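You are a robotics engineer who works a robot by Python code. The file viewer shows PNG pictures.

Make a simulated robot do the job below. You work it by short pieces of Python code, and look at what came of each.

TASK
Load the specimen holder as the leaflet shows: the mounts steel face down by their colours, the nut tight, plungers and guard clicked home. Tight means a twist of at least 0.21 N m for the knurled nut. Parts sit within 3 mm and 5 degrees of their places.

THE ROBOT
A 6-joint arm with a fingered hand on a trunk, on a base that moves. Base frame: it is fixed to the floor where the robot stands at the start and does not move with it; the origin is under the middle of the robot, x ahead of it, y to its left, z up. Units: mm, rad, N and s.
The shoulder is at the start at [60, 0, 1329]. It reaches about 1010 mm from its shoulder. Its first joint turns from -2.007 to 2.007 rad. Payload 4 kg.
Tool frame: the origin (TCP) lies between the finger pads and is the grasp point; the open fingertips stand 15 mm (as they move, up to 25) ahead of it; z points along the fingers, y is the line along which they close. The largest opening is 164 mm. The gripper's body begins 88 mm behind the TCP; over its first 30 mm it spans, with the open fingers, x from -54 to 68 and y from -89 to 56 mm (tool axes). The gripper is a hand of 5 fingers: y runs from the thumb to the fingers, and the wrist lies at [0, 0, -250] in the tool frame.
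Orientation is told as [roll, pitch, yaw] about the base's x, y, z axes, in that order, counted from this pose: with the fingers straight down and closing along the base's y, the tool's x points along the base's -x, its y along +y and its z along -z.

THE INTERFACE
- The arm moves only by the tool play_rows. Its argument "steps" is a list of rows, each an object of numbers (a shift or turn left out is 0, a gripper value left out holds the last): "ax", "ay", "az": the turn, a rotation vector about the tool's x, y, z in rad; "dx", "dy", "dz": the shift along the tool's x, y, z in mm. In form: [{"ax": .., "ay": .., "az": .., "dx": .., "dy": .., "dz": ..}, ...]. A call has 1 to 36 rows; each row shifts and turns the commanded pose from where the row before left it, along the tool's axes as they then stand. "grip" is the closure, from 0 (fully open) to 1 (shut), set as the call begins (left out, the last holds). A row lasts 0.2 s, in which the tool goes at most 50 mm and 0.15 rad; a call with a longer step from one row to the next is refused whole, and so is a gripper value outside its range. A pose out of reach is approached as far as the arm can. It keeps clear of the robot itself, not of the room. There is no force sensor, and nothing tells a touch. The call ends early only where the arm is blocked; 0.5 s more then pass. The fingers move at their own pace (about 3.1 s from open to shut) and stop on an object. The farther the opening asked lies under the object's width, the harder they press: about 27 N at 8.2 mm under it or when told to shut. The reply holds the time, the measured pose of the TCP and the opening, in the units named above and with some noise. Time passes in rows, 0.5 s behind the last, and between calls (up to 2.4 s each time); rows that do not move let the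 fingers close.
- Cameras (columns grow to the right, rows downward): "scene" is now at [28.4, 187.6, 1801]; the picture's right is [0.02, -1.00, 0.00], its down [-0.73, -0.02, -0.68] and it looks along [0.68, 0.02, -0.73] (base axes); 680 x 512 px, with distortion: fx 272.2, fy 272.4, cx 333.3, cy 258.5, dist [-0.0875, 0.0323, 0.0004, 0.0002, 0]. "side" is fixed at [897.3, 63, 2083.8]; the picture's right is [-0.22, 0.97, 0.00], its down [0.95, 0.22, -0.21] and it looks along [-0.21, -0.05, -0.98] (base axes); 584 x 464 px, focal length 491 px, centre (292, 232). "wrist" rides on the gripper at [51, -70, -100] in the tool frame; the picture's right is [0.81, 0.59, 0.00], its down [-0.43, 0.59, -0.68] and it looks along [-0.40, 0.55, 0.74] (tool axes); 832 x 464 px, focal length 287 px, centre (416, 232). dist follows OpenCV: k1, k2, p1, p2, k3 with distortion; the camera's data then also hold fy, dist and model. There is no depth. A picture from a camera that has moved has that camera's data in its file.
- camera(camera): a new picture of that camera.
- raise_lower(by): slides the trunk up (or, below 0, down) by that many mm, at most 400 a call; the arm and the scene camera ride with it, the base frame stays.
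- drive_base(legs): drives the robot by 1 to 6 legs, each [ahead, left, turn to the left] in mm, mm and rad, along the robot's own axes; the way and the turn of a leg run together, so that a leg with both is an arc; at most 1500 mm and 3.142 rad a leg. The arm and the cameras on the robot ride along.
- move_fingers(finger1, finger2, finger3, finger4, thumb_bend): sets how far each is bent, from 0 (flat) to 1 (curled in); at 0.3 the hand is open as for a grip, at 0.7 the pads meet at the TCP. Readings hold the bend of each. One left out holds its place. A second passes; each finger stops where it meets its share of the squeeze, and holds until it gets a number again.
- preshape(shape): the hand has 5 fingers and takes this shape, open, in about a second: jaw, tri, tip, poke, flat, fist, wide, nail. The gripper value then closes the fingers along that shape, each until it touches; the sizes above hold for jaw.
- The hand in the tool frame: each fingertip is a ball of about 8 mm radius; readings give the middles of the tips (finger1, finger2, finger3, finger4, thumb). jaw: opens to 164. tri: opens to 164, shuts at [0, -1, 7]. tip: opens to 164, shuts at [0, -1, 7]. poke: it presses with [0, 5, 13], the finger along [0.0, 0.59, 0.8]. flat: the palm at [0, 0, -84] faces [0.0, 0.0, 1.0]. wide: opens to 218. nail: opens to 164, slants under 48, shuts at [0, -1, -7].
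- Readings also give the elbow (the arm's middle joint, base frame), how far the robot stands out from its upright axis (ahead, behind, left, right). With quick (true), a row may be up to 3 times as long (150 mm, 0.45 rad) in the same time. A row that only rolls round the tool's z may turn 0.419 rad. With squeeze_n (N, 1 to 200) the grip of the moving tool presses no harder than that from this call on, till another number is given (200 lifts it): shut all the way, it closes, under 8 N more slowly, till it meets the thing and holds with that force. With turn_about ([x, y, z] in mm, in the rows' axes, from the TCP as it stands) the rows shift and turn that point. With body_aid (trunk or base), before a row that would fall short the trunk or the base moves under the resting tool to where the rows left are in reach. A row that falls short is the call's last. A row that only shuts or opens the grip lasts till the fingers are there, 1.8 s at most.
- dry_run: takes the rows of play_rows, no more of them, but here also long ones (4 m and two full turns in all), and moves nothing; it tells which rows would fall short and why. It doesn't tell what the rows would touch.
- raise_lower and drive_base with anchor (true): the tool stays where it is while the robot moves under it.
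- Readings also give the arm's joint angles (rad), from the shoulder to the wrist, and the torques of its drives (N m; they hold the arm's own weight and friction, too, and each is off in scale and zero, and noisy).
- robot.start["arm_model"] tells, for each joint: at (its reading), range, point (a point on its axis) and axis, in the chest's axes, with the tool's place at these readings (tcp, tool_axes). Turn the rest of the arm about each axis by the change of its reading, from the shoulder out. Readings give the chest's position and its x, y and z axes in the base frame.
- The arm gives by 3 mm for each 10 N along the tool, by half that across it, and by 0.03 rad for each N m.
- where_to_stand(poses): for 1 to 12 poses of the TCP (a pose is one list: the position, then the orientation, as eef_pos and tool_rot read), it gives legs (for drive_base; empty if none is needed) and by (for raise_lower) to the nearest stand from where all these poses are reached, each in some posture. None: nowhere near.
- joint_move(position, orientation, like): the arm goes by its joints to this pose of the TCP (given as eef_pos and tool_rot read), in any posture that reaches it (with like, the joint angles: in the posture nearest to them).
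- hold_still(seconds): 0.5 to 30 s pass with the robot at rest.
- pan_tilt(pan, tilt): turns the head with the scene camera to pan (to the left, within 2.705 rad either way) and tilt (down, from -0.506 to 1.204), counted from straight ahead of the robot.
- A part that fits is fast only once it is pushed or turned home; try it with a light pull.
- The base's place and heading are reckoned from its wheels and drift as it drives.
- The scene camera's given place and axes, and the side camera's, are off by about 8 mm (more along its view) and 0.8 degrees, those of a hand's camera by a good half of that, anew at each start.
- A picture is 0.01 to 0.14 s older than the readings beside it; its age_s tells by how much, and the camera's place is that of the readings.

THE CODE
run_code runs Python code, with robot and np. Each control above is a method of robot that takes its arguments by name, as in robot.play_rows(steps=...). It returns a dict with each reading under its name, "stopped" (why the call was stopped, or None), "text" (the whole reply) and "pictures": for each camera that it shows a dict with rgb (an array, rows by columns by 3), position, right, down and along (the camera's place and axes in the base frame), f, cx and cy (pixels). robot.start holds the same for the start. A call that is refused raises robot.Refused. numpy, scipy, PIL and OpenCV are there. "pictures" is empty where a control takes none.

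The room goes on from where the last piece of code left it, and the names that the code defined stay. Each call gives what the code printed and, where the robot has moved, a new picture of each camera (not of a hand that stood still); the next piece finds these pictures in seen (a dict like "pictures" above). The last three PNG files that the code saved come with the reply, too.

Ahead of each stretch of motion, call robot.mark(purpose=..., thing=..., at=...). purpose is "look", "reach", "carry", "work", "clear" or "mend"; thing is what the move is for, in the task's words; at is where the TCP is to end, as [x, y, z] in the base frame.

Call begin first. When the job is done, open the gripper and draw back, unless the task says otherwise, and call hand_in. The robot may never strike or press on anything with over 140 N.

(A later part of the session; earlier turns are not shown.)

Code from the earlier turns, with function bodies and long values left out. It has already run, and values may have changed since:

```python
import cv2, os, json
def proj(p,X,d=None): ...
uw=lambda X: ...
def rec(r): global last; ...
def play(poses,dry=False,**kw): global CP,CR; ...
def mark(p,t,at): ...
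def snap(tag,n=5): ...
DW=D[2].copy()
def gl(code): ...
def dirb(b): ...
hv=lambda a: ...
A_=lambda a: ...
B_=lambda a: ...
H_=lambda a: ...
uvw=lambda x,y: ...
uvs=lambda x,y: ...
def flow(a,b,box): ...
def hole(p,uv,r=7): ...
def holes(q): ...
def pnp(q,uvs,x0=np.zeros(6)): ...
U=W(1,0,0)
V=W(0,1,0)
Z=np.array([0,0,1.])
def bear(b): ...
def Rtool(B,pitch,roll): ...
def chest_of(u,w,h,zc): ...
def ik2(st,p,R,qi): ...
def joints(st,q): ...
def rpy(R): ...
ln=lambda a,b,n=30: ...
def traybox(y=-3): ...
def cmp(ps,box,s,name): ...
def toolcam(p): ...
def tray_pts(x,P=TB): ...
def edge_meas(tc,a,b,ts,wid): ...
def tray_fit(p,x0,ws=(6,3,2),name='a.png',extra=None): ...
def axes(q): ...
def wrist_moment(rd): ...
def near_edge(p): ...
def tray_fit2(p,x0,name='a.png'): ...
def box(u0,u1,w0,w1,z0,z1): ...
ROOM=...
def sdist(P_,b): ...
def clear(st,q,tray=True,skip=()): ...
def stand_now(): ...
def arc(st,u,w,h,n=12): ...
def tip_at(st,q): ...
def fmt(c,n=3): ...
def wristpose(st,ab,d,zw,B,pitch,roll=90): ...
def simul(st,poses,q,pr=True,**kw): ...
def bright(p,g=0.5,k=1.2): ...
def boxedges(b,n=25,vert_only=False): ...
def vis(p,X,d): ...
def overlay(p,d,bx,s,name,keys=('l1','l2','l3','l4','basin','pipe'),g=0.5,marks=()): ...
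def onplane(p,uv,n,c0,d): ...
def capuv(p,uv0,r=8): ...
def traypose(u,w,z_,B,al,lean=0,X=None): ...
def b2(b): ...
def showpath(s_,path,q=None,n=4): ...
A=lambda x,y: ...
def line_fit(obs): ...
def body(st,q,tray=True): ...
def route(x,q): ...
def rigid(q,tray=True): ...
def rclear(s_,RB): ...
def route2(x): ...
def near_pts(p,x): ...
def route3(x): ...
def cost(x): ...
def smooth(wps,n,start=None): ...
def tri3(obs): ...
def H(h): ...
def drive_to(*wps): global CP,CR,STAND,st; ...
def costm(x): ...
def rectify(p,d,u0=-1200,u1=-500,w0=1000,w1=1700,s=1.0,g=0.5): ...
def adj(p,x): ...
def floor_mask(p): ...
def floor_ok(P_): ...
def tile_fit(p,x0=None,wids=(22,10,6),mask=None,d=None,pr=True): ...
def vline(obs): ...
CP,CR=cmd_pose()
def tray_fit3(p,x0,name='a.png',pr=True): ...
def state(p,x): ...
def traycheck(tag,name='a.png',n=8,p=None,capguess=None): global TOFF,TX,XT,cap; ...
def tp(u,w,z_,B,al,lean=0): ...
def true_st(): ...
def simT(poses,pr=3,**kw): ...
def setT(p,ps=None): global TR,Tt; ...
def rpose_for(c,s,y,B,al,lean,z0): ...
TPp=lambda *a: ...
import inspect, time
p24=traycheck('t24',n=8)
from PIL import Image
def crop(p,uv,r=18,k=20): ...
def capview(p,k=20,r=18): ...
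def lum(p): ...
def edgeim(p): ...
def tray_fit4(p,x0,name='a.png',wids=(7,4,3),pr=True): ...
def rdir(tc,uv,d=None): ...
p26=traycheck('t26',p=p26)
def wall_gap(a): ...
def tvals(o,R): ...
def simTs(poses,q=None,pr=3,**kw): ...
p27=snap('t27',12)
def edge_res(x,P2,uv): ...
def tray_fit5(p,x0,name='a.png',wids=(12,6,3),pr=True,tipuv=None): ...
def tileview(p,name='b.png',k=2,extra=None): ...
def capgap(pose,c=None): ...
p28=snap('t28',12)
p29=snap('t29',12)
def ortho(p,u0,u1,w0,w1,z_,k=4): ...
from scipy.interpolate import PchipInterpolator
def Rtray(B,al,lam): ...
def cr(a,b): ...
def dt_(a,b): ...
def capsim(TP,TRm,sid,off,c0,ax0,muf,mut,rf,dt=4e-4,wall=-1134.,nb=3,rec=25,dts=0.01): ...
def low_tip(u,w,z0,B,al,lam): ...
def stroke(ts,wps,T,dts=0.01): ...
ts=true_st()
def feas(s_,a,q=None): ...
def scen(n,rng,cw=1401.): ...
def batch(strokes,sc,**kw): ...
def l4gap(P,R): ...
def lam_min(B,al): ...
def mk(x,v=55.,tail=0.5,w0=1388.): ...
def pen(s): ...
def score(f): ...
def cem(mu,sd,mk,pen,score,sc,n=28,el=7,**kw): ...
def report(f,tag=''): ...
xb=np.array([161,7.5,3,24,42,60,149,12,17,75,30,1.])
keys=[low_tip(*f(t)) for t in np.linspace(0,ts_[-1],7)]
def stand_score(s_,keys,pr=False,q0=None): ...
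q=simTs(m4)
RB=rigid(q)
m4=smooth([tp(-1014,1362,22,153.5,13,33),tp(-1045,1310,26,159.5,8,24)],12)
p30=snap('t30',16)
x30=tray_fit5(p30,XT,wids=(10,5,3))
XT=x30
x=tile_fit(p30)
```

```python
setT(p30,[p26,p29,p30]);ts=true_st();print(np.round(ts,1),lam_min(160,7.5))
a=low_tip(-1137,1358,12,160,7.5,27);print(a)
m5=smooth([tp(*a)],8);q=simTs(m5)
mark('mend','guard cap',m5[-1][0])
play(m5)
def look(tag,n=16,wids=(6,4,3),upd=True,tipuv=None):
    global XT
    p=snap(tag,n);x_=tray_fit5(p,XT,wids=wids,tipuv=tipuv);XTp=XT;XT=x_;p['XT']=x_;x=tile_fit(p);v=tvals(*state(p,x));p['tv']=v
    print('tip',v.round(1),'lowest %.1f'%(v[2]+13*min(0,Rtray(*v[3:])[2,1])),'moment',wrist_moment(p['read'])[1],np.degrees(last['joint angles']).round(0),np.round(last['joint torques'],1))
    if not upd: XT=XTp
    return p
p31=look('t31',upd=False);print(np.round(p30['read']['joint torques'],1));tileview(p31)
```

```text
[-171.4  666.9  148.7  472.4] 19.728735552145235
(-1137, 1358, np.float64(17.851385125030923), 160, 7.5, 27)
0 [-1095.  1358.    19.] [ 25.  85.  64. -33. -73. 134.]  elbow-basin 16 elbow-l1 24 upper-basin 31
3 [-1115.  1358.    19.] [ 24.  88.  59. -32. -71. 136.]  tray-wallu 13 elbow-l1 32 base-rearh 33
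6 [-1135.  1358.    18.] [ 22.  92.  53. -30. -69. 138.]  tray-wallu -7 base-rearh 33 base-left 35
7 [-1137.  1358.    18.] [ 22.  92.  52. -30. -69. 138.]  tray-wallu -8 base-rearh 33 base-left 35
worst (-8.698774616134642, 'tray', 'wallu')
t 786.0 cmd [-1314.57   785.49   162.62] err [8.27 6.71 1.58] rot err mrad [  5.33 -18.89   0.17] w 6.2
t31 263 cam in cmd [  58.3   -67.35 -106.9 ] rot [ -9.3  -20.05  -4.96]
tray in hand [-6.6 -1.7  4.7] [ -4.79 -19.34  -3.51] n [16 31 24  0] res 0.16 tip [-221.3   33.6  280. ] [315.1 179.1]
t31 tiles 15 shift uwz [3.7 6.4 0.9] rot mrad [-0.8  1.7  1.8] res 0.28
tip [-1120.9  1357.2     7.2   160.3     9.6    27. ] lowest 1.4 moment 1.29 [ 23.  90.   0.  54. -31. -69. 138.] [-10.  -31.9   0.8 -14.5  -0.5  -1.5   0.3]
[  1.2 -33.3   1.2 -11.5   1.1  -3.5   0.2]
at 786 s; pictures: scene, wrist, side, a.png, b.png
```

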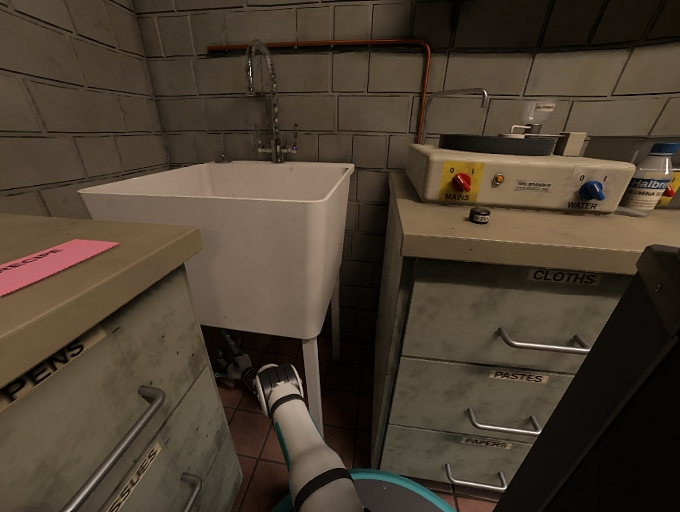

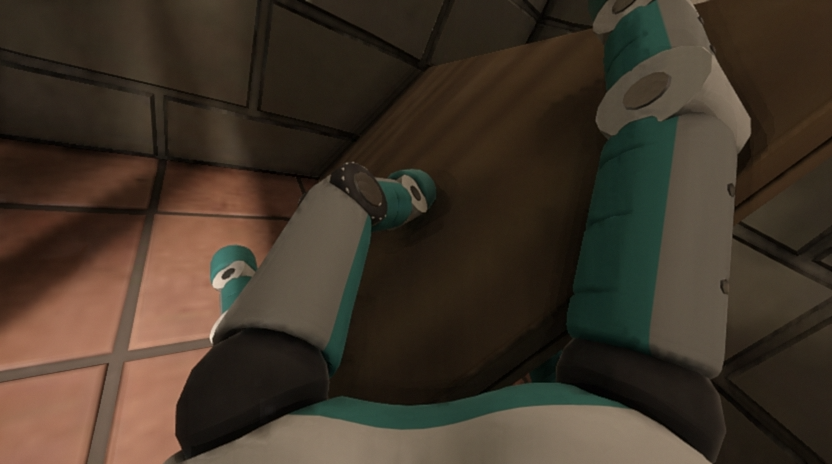

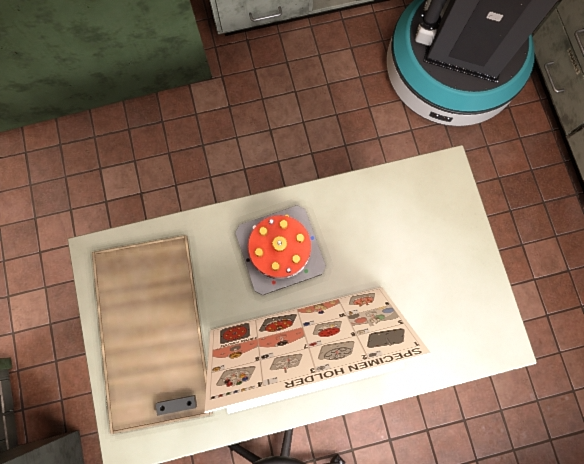

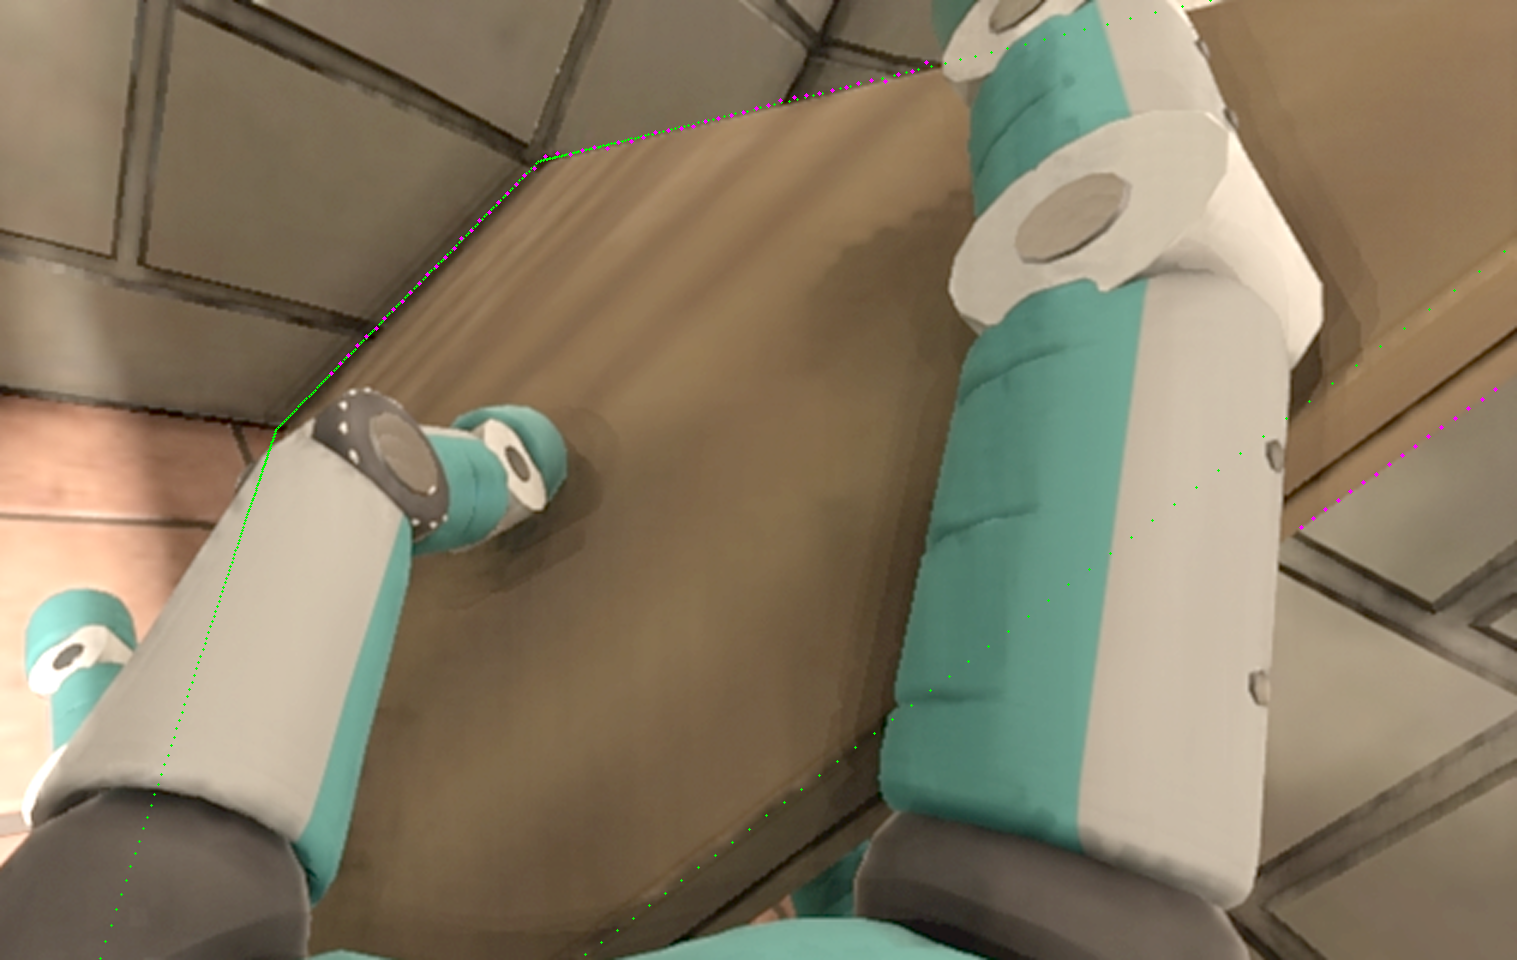

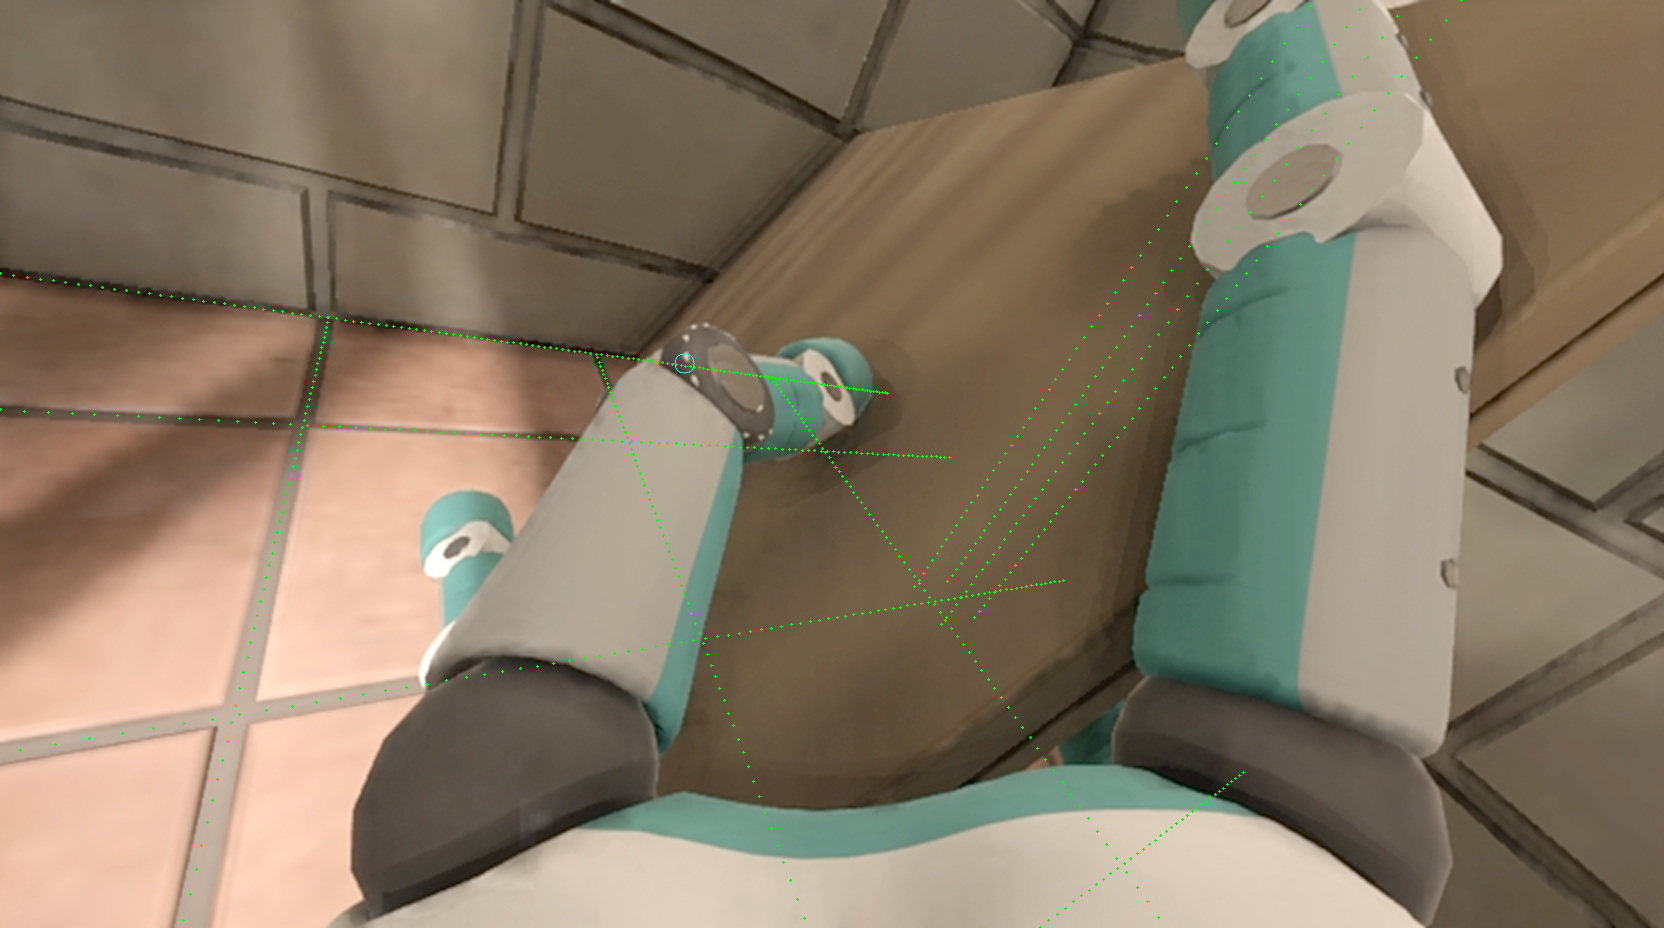

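```python
XT30=XT.copy();XT=p31['XT'].copy()
a=low_tip(-1118.5,1360,6,160,8,27)
m6=smooth([tp(*a)],4);q=simTs(m6,skip=('wallu',))
mark('mend','guard cap',m6[-1][0])
play(m6)
p32=look('t32');tileview(p32)
```

```text
0 [-1132.  1357.    13.] [ 22.  92.  52. -30. -69. 138.]  base-rearh 33 base-left 35 elbow-l1 40
3 [-1119.  1360.    12.] [ 23.  92.  54. -31. -71. 138.]  base-rearh 33 elbow-l1 33 base-left 35
worst (33.59509515156094, 'base', 'rearh')
t 787.3 cmd [-1300.99   794.75   158.37] err [-1.21  1.45  0.13] rot err mrad [-1.32 -1.55  5.7 ] w 6.2
t32 264 cam in cmd [ 52.62 -68.36 -99.54] rot [ 1.43 -6.77  0.13]
tray in hand [-7.1 -1.5  5.4] [ -4.79 -19.97  -3.15] n [17 29 23  0] res 0.12 tip [-224.9   32.7  278.4] [312.8 180.5]
t32 tiles 15 shift uwz [2.1 6.3 0.5] rot mrad [-1.2  1.2  0.6] res 0.16
tip [-1120.   1357.8     6.3   160.6     8.7    27.4] lowest 0.4 moment 4.03 [ 24.  92.   0.  53. -31. -71. 138.] [  1.5 -34.1   1.3 -12.4   1.4  -3.7   0.1]
at 787 s; pictures: scene, wrist, side, a.png, b.png
```

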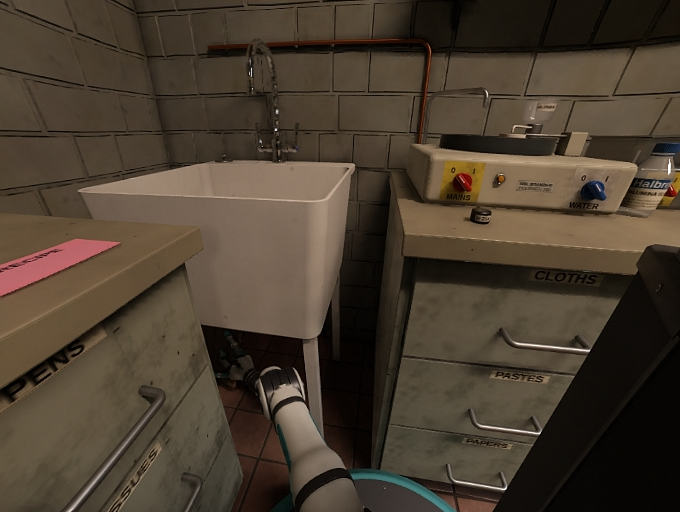

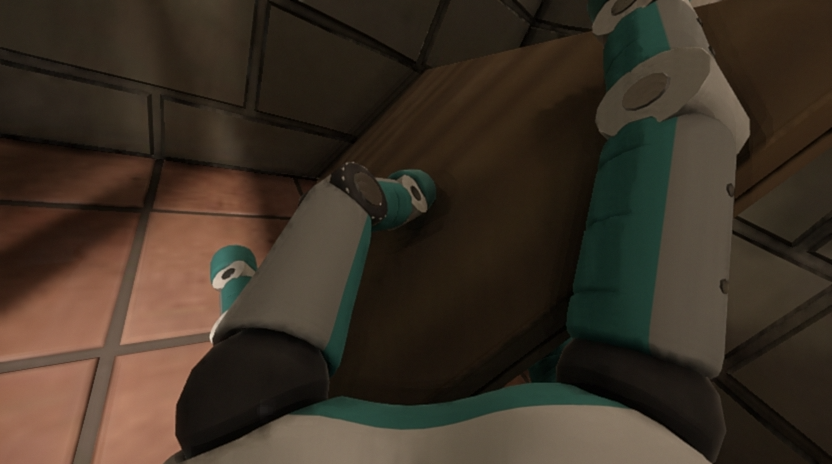

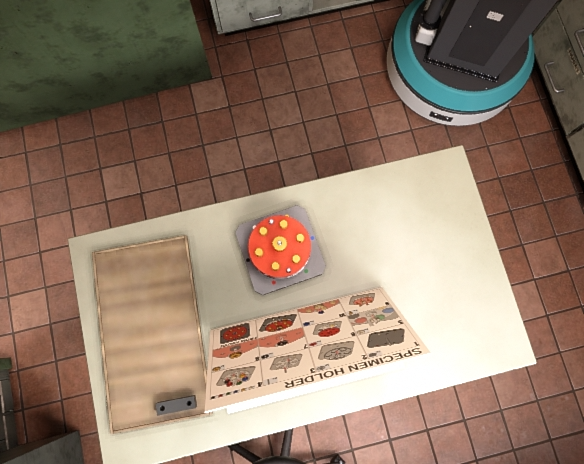

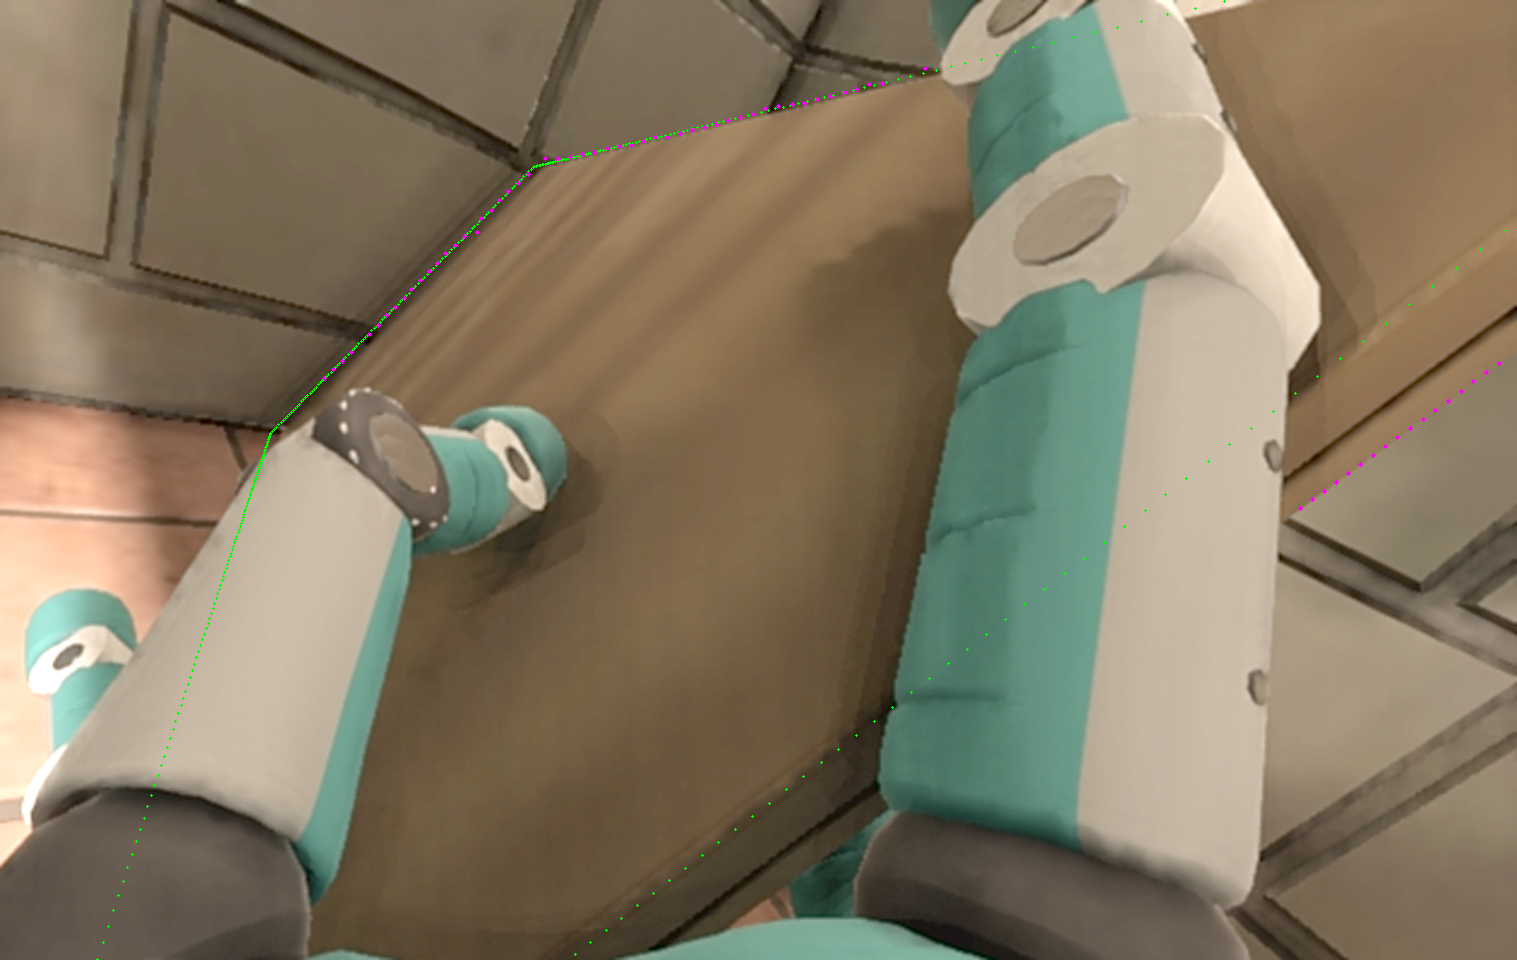

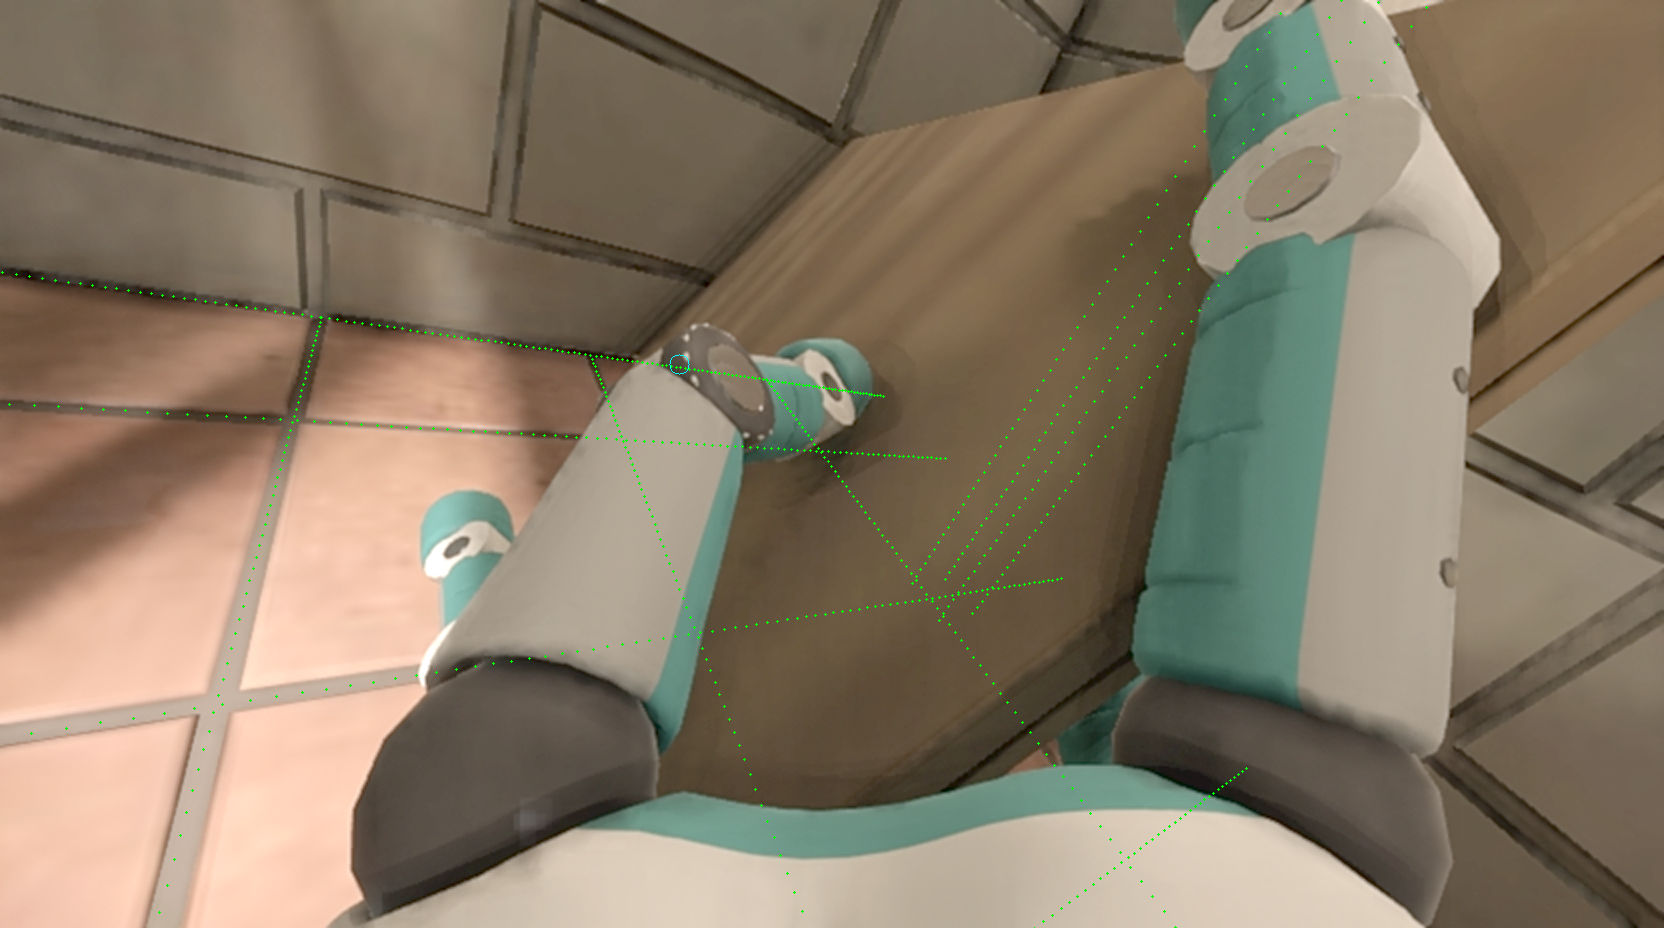

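```python
def zoom(p,box,k=12,g=0.6,ref=None):
    a=p['rgb'][box[1]:box[3],box[0]:box[2]].astype(np.float32);a=(a/np.percentile(a,97))**g*235
    return cv2.resize(np.clip(a,0,255).astype(np.uint8),None,fx=k,fy=k,interpolation=cv2.INTER_CUBIC)
p32b=snap('t32b',40)
ims=[]
for p in (p30,p31,p32b):
    a=np.ascontiguousarray(zoom(p,(292,150,340,200),12));x_=p.get('XT',XT);uv=(proj(toolcam(p),tray_pts(x_)[3:],DW)[0]-[292,150])*12;cv2.circle(a,(int(uv[0]),int(uv[1])),4,(0,255,0),1);ims.append(a)
Image.fromarray(np.hstack(ims)).save('a.png')
# wall plane by plane sweep
def wall_ortho(p,u_,w0=1050,w1=1330,z0=10,z1=200):
    ww,zz=np.meshgrid(np.arange(w0,w1,1.),np.arange(z1,z0,-1.));X=u_*U+ww[...,None]*V+zz[...,None]*Z
    uv=proj(adj(p,p['tile']),X.reshape(-1,3),DW).reshape(*ww.shape,2).astype(np.float32)-0.5
    g=np.log(p['rgb'].astype(np.float32).sum(2)+6);a=cv2.remap(g,uv[...,0],uv[...,1],cv2.INTER_LINEAR);m=cv2.remap(floor_mask(p),uv[...,0],uv[...,1],cv2.INTER_NEAREST)>0
    m=cv2.erode(m.astype(np.uint8),np.ones((21,21),np.uint8))>0
    return cv2.GaussianBlur(a,(0,0),1.2)-cv2.GaussianBlur(a,(0,0),6),m
for A,B in ((p29,p32),(p29,p28),(p26,p31),(p27,p32),(p26,p28),(p29,p24)):
    sc_=[]
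    for u_ in np.arange(-1160,-1104,2.):
        a,m=wall_ortho(A,u_);b,m2=wall_ortho(B,u_);m&=m2;sc_.append(np.corrcoef(a[m],b[m])[0,1])
    print(A['tag'],B['tag'],'baseline',uw(np.array(A['position'])-B['position']).round(0),'best',-1160+2*np.argmax(sc_),round(max(sc_),2),m.sum())
```

```text
t32b 265 cam in cmd [ 52.62 -68.36 -99.54] rot [ 1.43 -6.77  0.13]
t29 t32 baseline [74.  2. 49.] best -1130 0.88 32289
t29 t28 baseline [103.  -1.  -5.] best -1116 0.84 31901
t26 t31 baseline [ 55. -95.  -2.] best -1122 0.87 29708
t27 t32 baseline [ 13. -17.  72.] best -1120 0.82 36094
t26 t28 baseline [ 77. -99. -47.] best -1124 0.81 29201
t29 t24 baseline [65. 17. 72.] best -1128 0.89 16975
at 787 s; pictures: a.png
```

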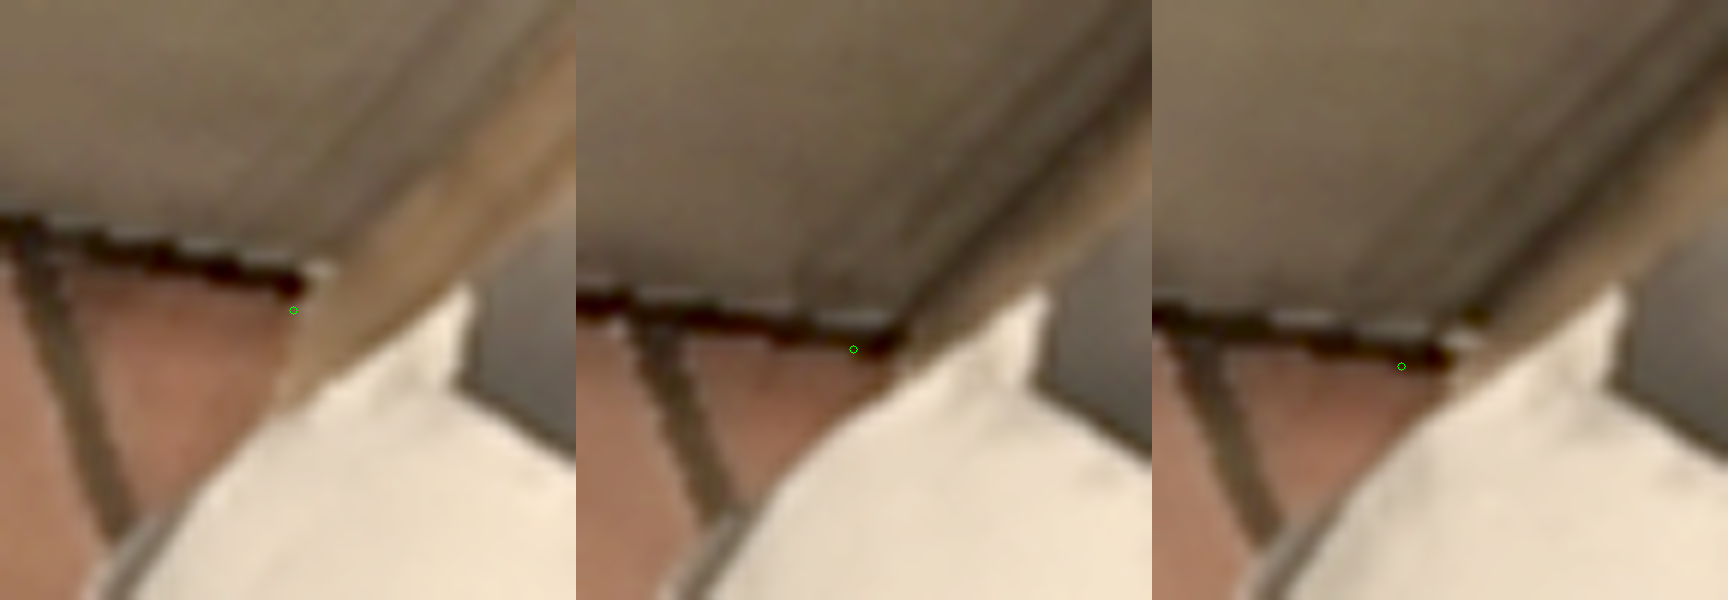

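```python
SRC5=inspect.getsource(tray_fit5)
SRC5=SRC5.replace("/np.where(ids==0,3,1),ex]","/np.where(ids==0,3,np.where((ids==2)&(tipuv is not None),FW,1)),ex]");FW=6;exec(SRC5)
XT=tray_fit5(p32b,XT,wids=(6,4,3),tipuv=np.array([317.7,178.3]));p32b['XT']=XT.copy();x=tile_fit(p32b)
v=tvals(*state(p32b,x));print(v.round(1),'lowest',v[2]+13*Rtray(*v[3:])[2,1])
x31=tray_fit5(p31,XT,wids=(6,4,3),tipuv=np.array([319.7,177.5]),name=None);XTp=XT;XT=x31;print(tvals(*state(p31,p31['tile'])).round(1));XT=XTp
Image.fromarray(zoom(p32b,(380,30,480,110),10)).save('b.png')
```

```text
tray in hand [-7.5 -1.6  6.3] [ -5.37 -18.76  -3.22] n [16 29 21  0] res 0.16 tip [-219.5   35.9  283.5] [317.6 178.4]
t32b tiles 15 shift uwz [2.2 6.1 0.5] rot mrad [-1.   1.3 -0.2] res 0.26
[-1121.5  1364.9    10.4   159.5     7.9    27.3] lowest 4.508989875914811
tray in hand [-8.5 -1.5  7.2] [ -5.33 -18.25  -3.86] n [15 30 23  0] res 0.15 tip [-217.8   37.5  286.3] [319.6 177.5]
[-1124.2  1364.5     9.3   159.2     8.9    26.6]
at 787 s; pictures: a.png, b.png
```

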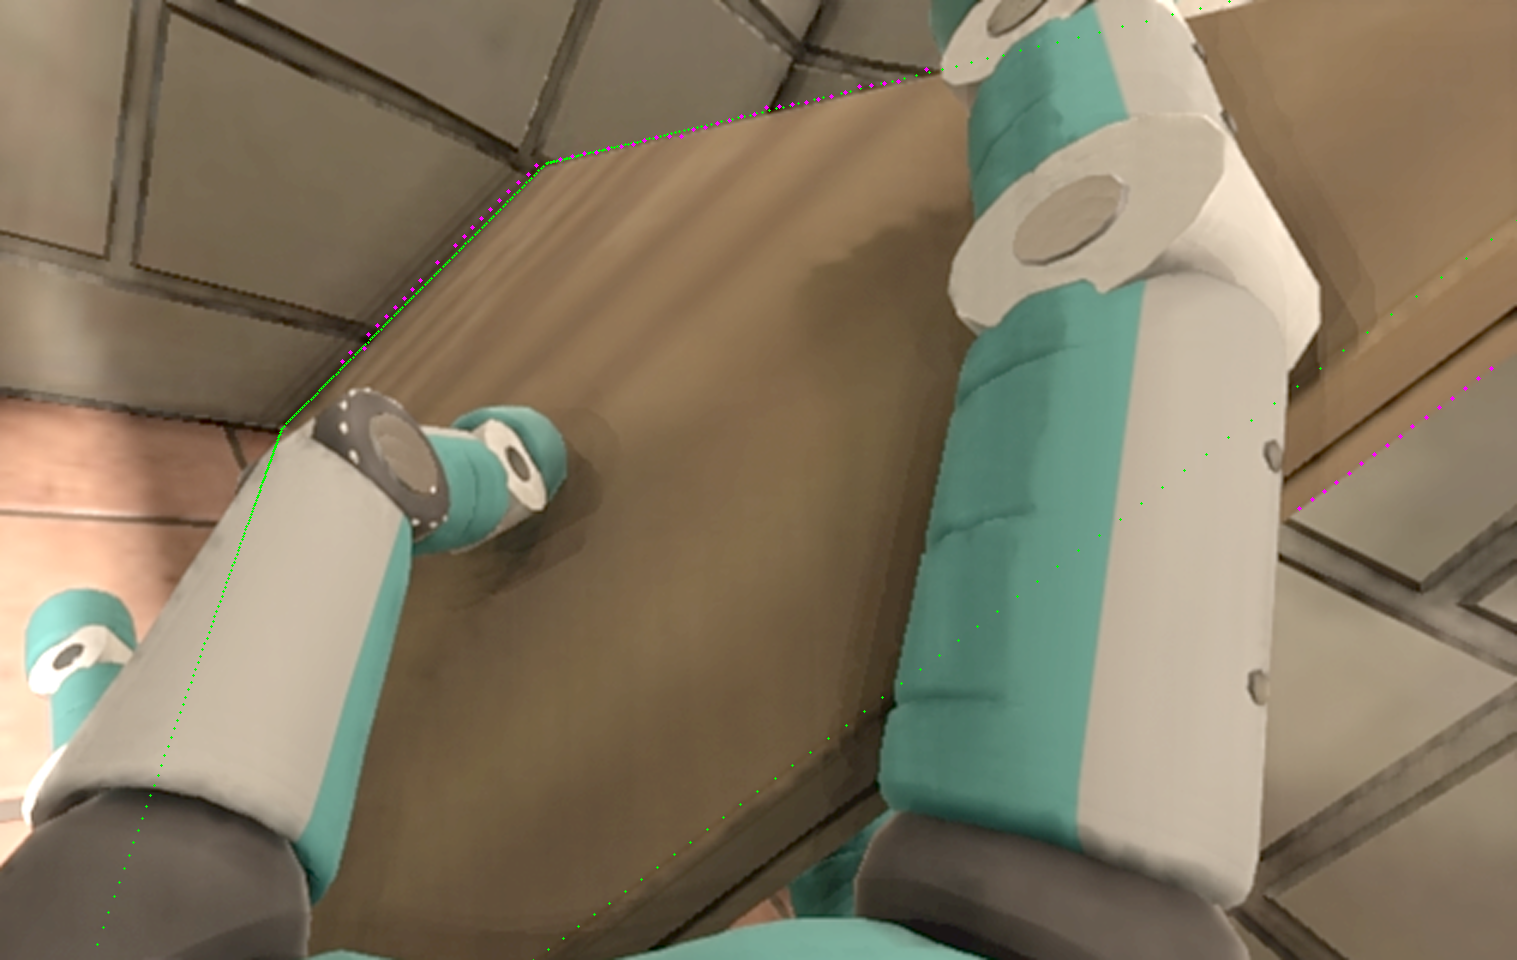

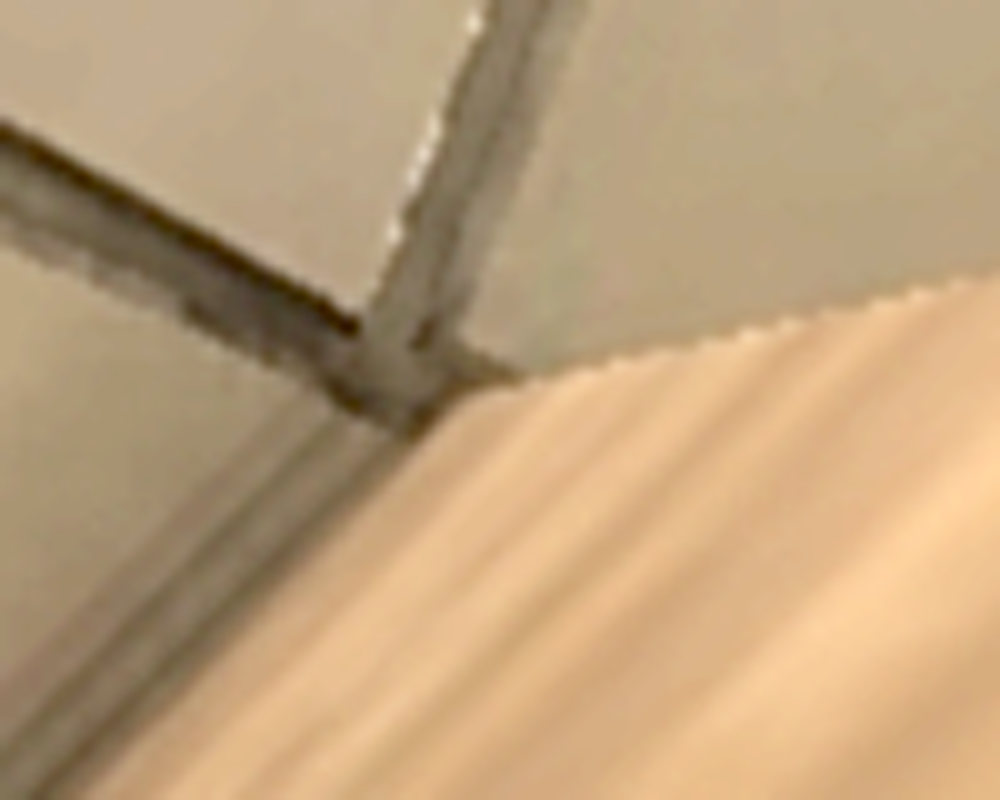

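```python
ROOM['wallu'][1][0]=-1124.;setT(p32b,[p29,p30,p32b]);ts=true_st();v0=tvals(TR@CP+Tt,TR@CR);print(v0.round(1),np.round(ts,1))
ts_=[0,0.45,1.6,2.4,3.8]
wps=[(v0[0],v0[1],4.5,v0[3],v0[4],v0[5]),(-1124.3,1366,4.8,159.7,7.8,26.5),(-1124.3,1409,4.8,160,7.5,25),(-1103,1445.5,4.3,149.5,12,17),(-1042,1481,4.3,149,12,17)]
f=PchipInterpolator(ts_,np.array(wps,float));tt=np.r_[np.arange(0.2,3.61,0.2),3.73,3.8]
m7=[tp(*low_tip(*f(t))) for t in tt];q=simTs(m7,pr=2,skip=('wallu',))
print([wall_gap(low_tip(*f(t)))[0]-10 for t in tt[:12]])
play(m7,dry=True)
```

```text
[-1121.5  1364.9    10.4   159.4     7.8    27.3] [-171.4  669.7  148.8  472.4]
0 [-1123.  1365.    11.] [ 24.  93.  52. -31. -71. 138.]  base-left 32 elbow-l1 32 base-rearh 33
2 [-1124.  1368.    11.] [ 24.  93.  51. -32. -70. 138.]  elbow-l1 31 base-left 32 base-rearh 33
4 [-1124.  1381.    10.] [ 24.  95.  46. -34. -68. 140.]  elbow-l1 28 base-left 32 base-rearh 33
6 [-1124.  1400.    10.] [ 25. 100.  37. -36. -65. 143.]  elbow-l1 25 fore0-l1 26 base-left 32
8 [-1122.  1418.    10.] [ 25.  99.  37. -35. -64. 141.]  elbow-l1 26 fore0-l1 27 base-left 32
10 [-1110.  1438.     8.] [ 21.  88.  56. -25. -64. 126.]  base-left 32 base-rearh 33 elbow-basin 35
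12 [-1096.  1452.     8.] [ 22.  86.  58. -24. -64. 124.]  elbow-basin 26 base-left 32 base-rearh 33
14 [-1081.  1464.     8.] [ 23.  86.  58. -25. -65. 125.]  elbow-basin 22 base-left 32 elbow-l1 33
16 [-1063.  1474.     8.] [ 25.  85.  59. -27. -65. 125.]  elbow-basin 16 elbow-l1 21 tray-l4 27
18 [-1046.  1480.     8.] [ 27.  85.  61. -28. -67. 126.]  elbow-basin 11 elbow-l1 12 tray-l4 13
19 [-1042.  1481.     8.] [ 27.  85.  61. -28. -67. 126.]  elbow-basin 9 elbow-l1 10 tray-l4 11
worst (9.609047142443522, 'elbow', 'basin')
[np.float64(0.8000000000000007), np.float64(-0.1999999999999993), np.float64(-0.3000000000000007), np.float64(-0.3000000000000007), np.float64(-0.3000000000000007), np.float64(-0.3000000000000007), np.float64(-0.3000000000000007), np.float64(-0.3000000000000007), np.float64(1.8000000000000007), np.float64(7.100000000000001), np.float64(11.0), np.float64(15.8)]
20 every row is in reach
at 787 s; pictures: scene, wrist, side
```

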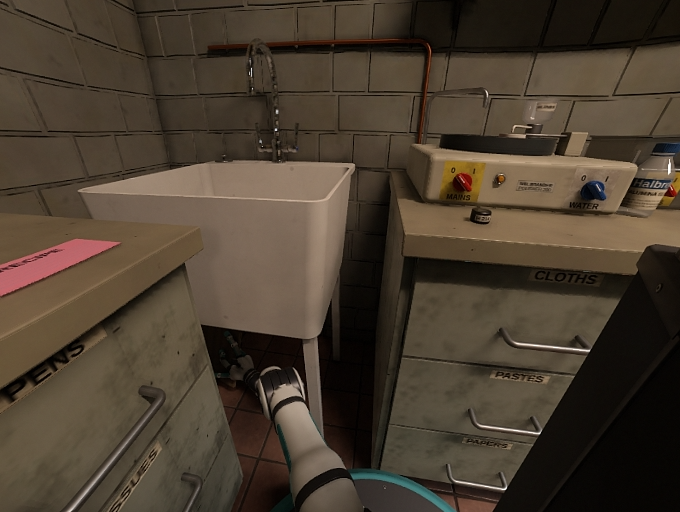

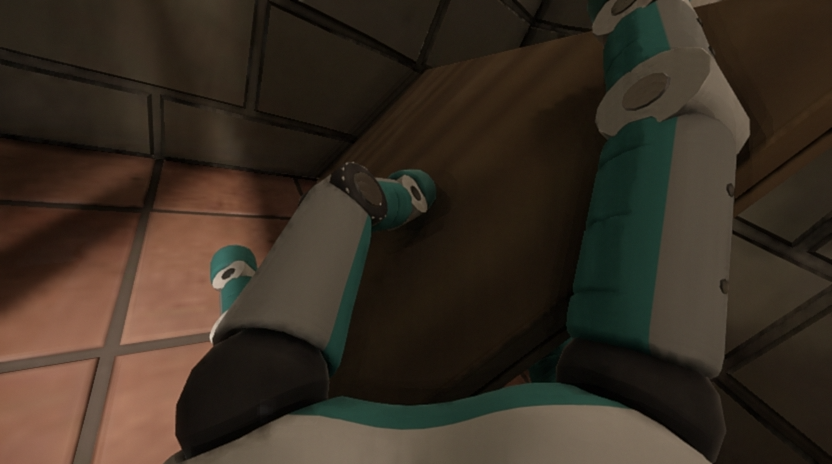

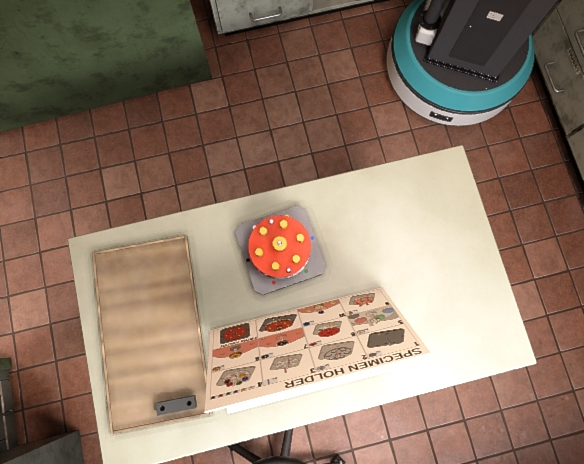

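```python
ts_=[0,0.45,1.6,2.8,4.0]
wps=[(v0[0],v0[1],4.5,v0[3],v0[4],v0[5]),(-1124.3,1366,4.8,159.7,7.8,26.5),(-1124.3,1409,4.8,160,7.5,25),(-1103,1445.5,4.3,149.5,12,17),(-1049,1477,4.3,148.6,12,17)]
f=PchipInterpolator(ts_,np.array(wps,float));tt=np.r_[np.arange(0.2,3.81,0.2),3.93,4.0]
m7=[tp(*low_tip(*f(t))) for t in tt];q=simTs(m7,pr=0,skip=('wallu',))
mark('mend','guard cap',m7[-1][0])
play(m7)
p33=look('t33');tileview(p33,extra=[])
```

```text
worst (10.329069401060224, 'elbow', 'basin')
t 792.0 cmd [-1290.21   848.69   187.65] err [0.31 0.41 0.05] rot err mrad [2.06 2.03 1.03] w 6.5
t33 266 cam in cmd [  51.64  -70.22 -101.86] rot [-2.37 -1.46 -2.43]
tray in hand [-18.6  -0.5   3.4] [ -3.62 -17.99  -3.78] n [16 32 12  0] res 0.27 tip [-227.1   29.4  284.3] [311.2 177.7]
t33 tiles 15 shift uwz [2.5 1.7 0.4] rot mrad [ -1.8   0.6 -11.7] res 0.24
tip [-1049.8  1469.5     3.7   149.     10.7    16.4] lowest 0.1 moment 3.58 [ 26.  84.   0.  62. -27. -67. 125.] [  0.9 -34.7   0.8 -12.1   1.1  -3.4   0. ]
at 792 s; pictures: scene, wrist, side, a.png, b.png
```

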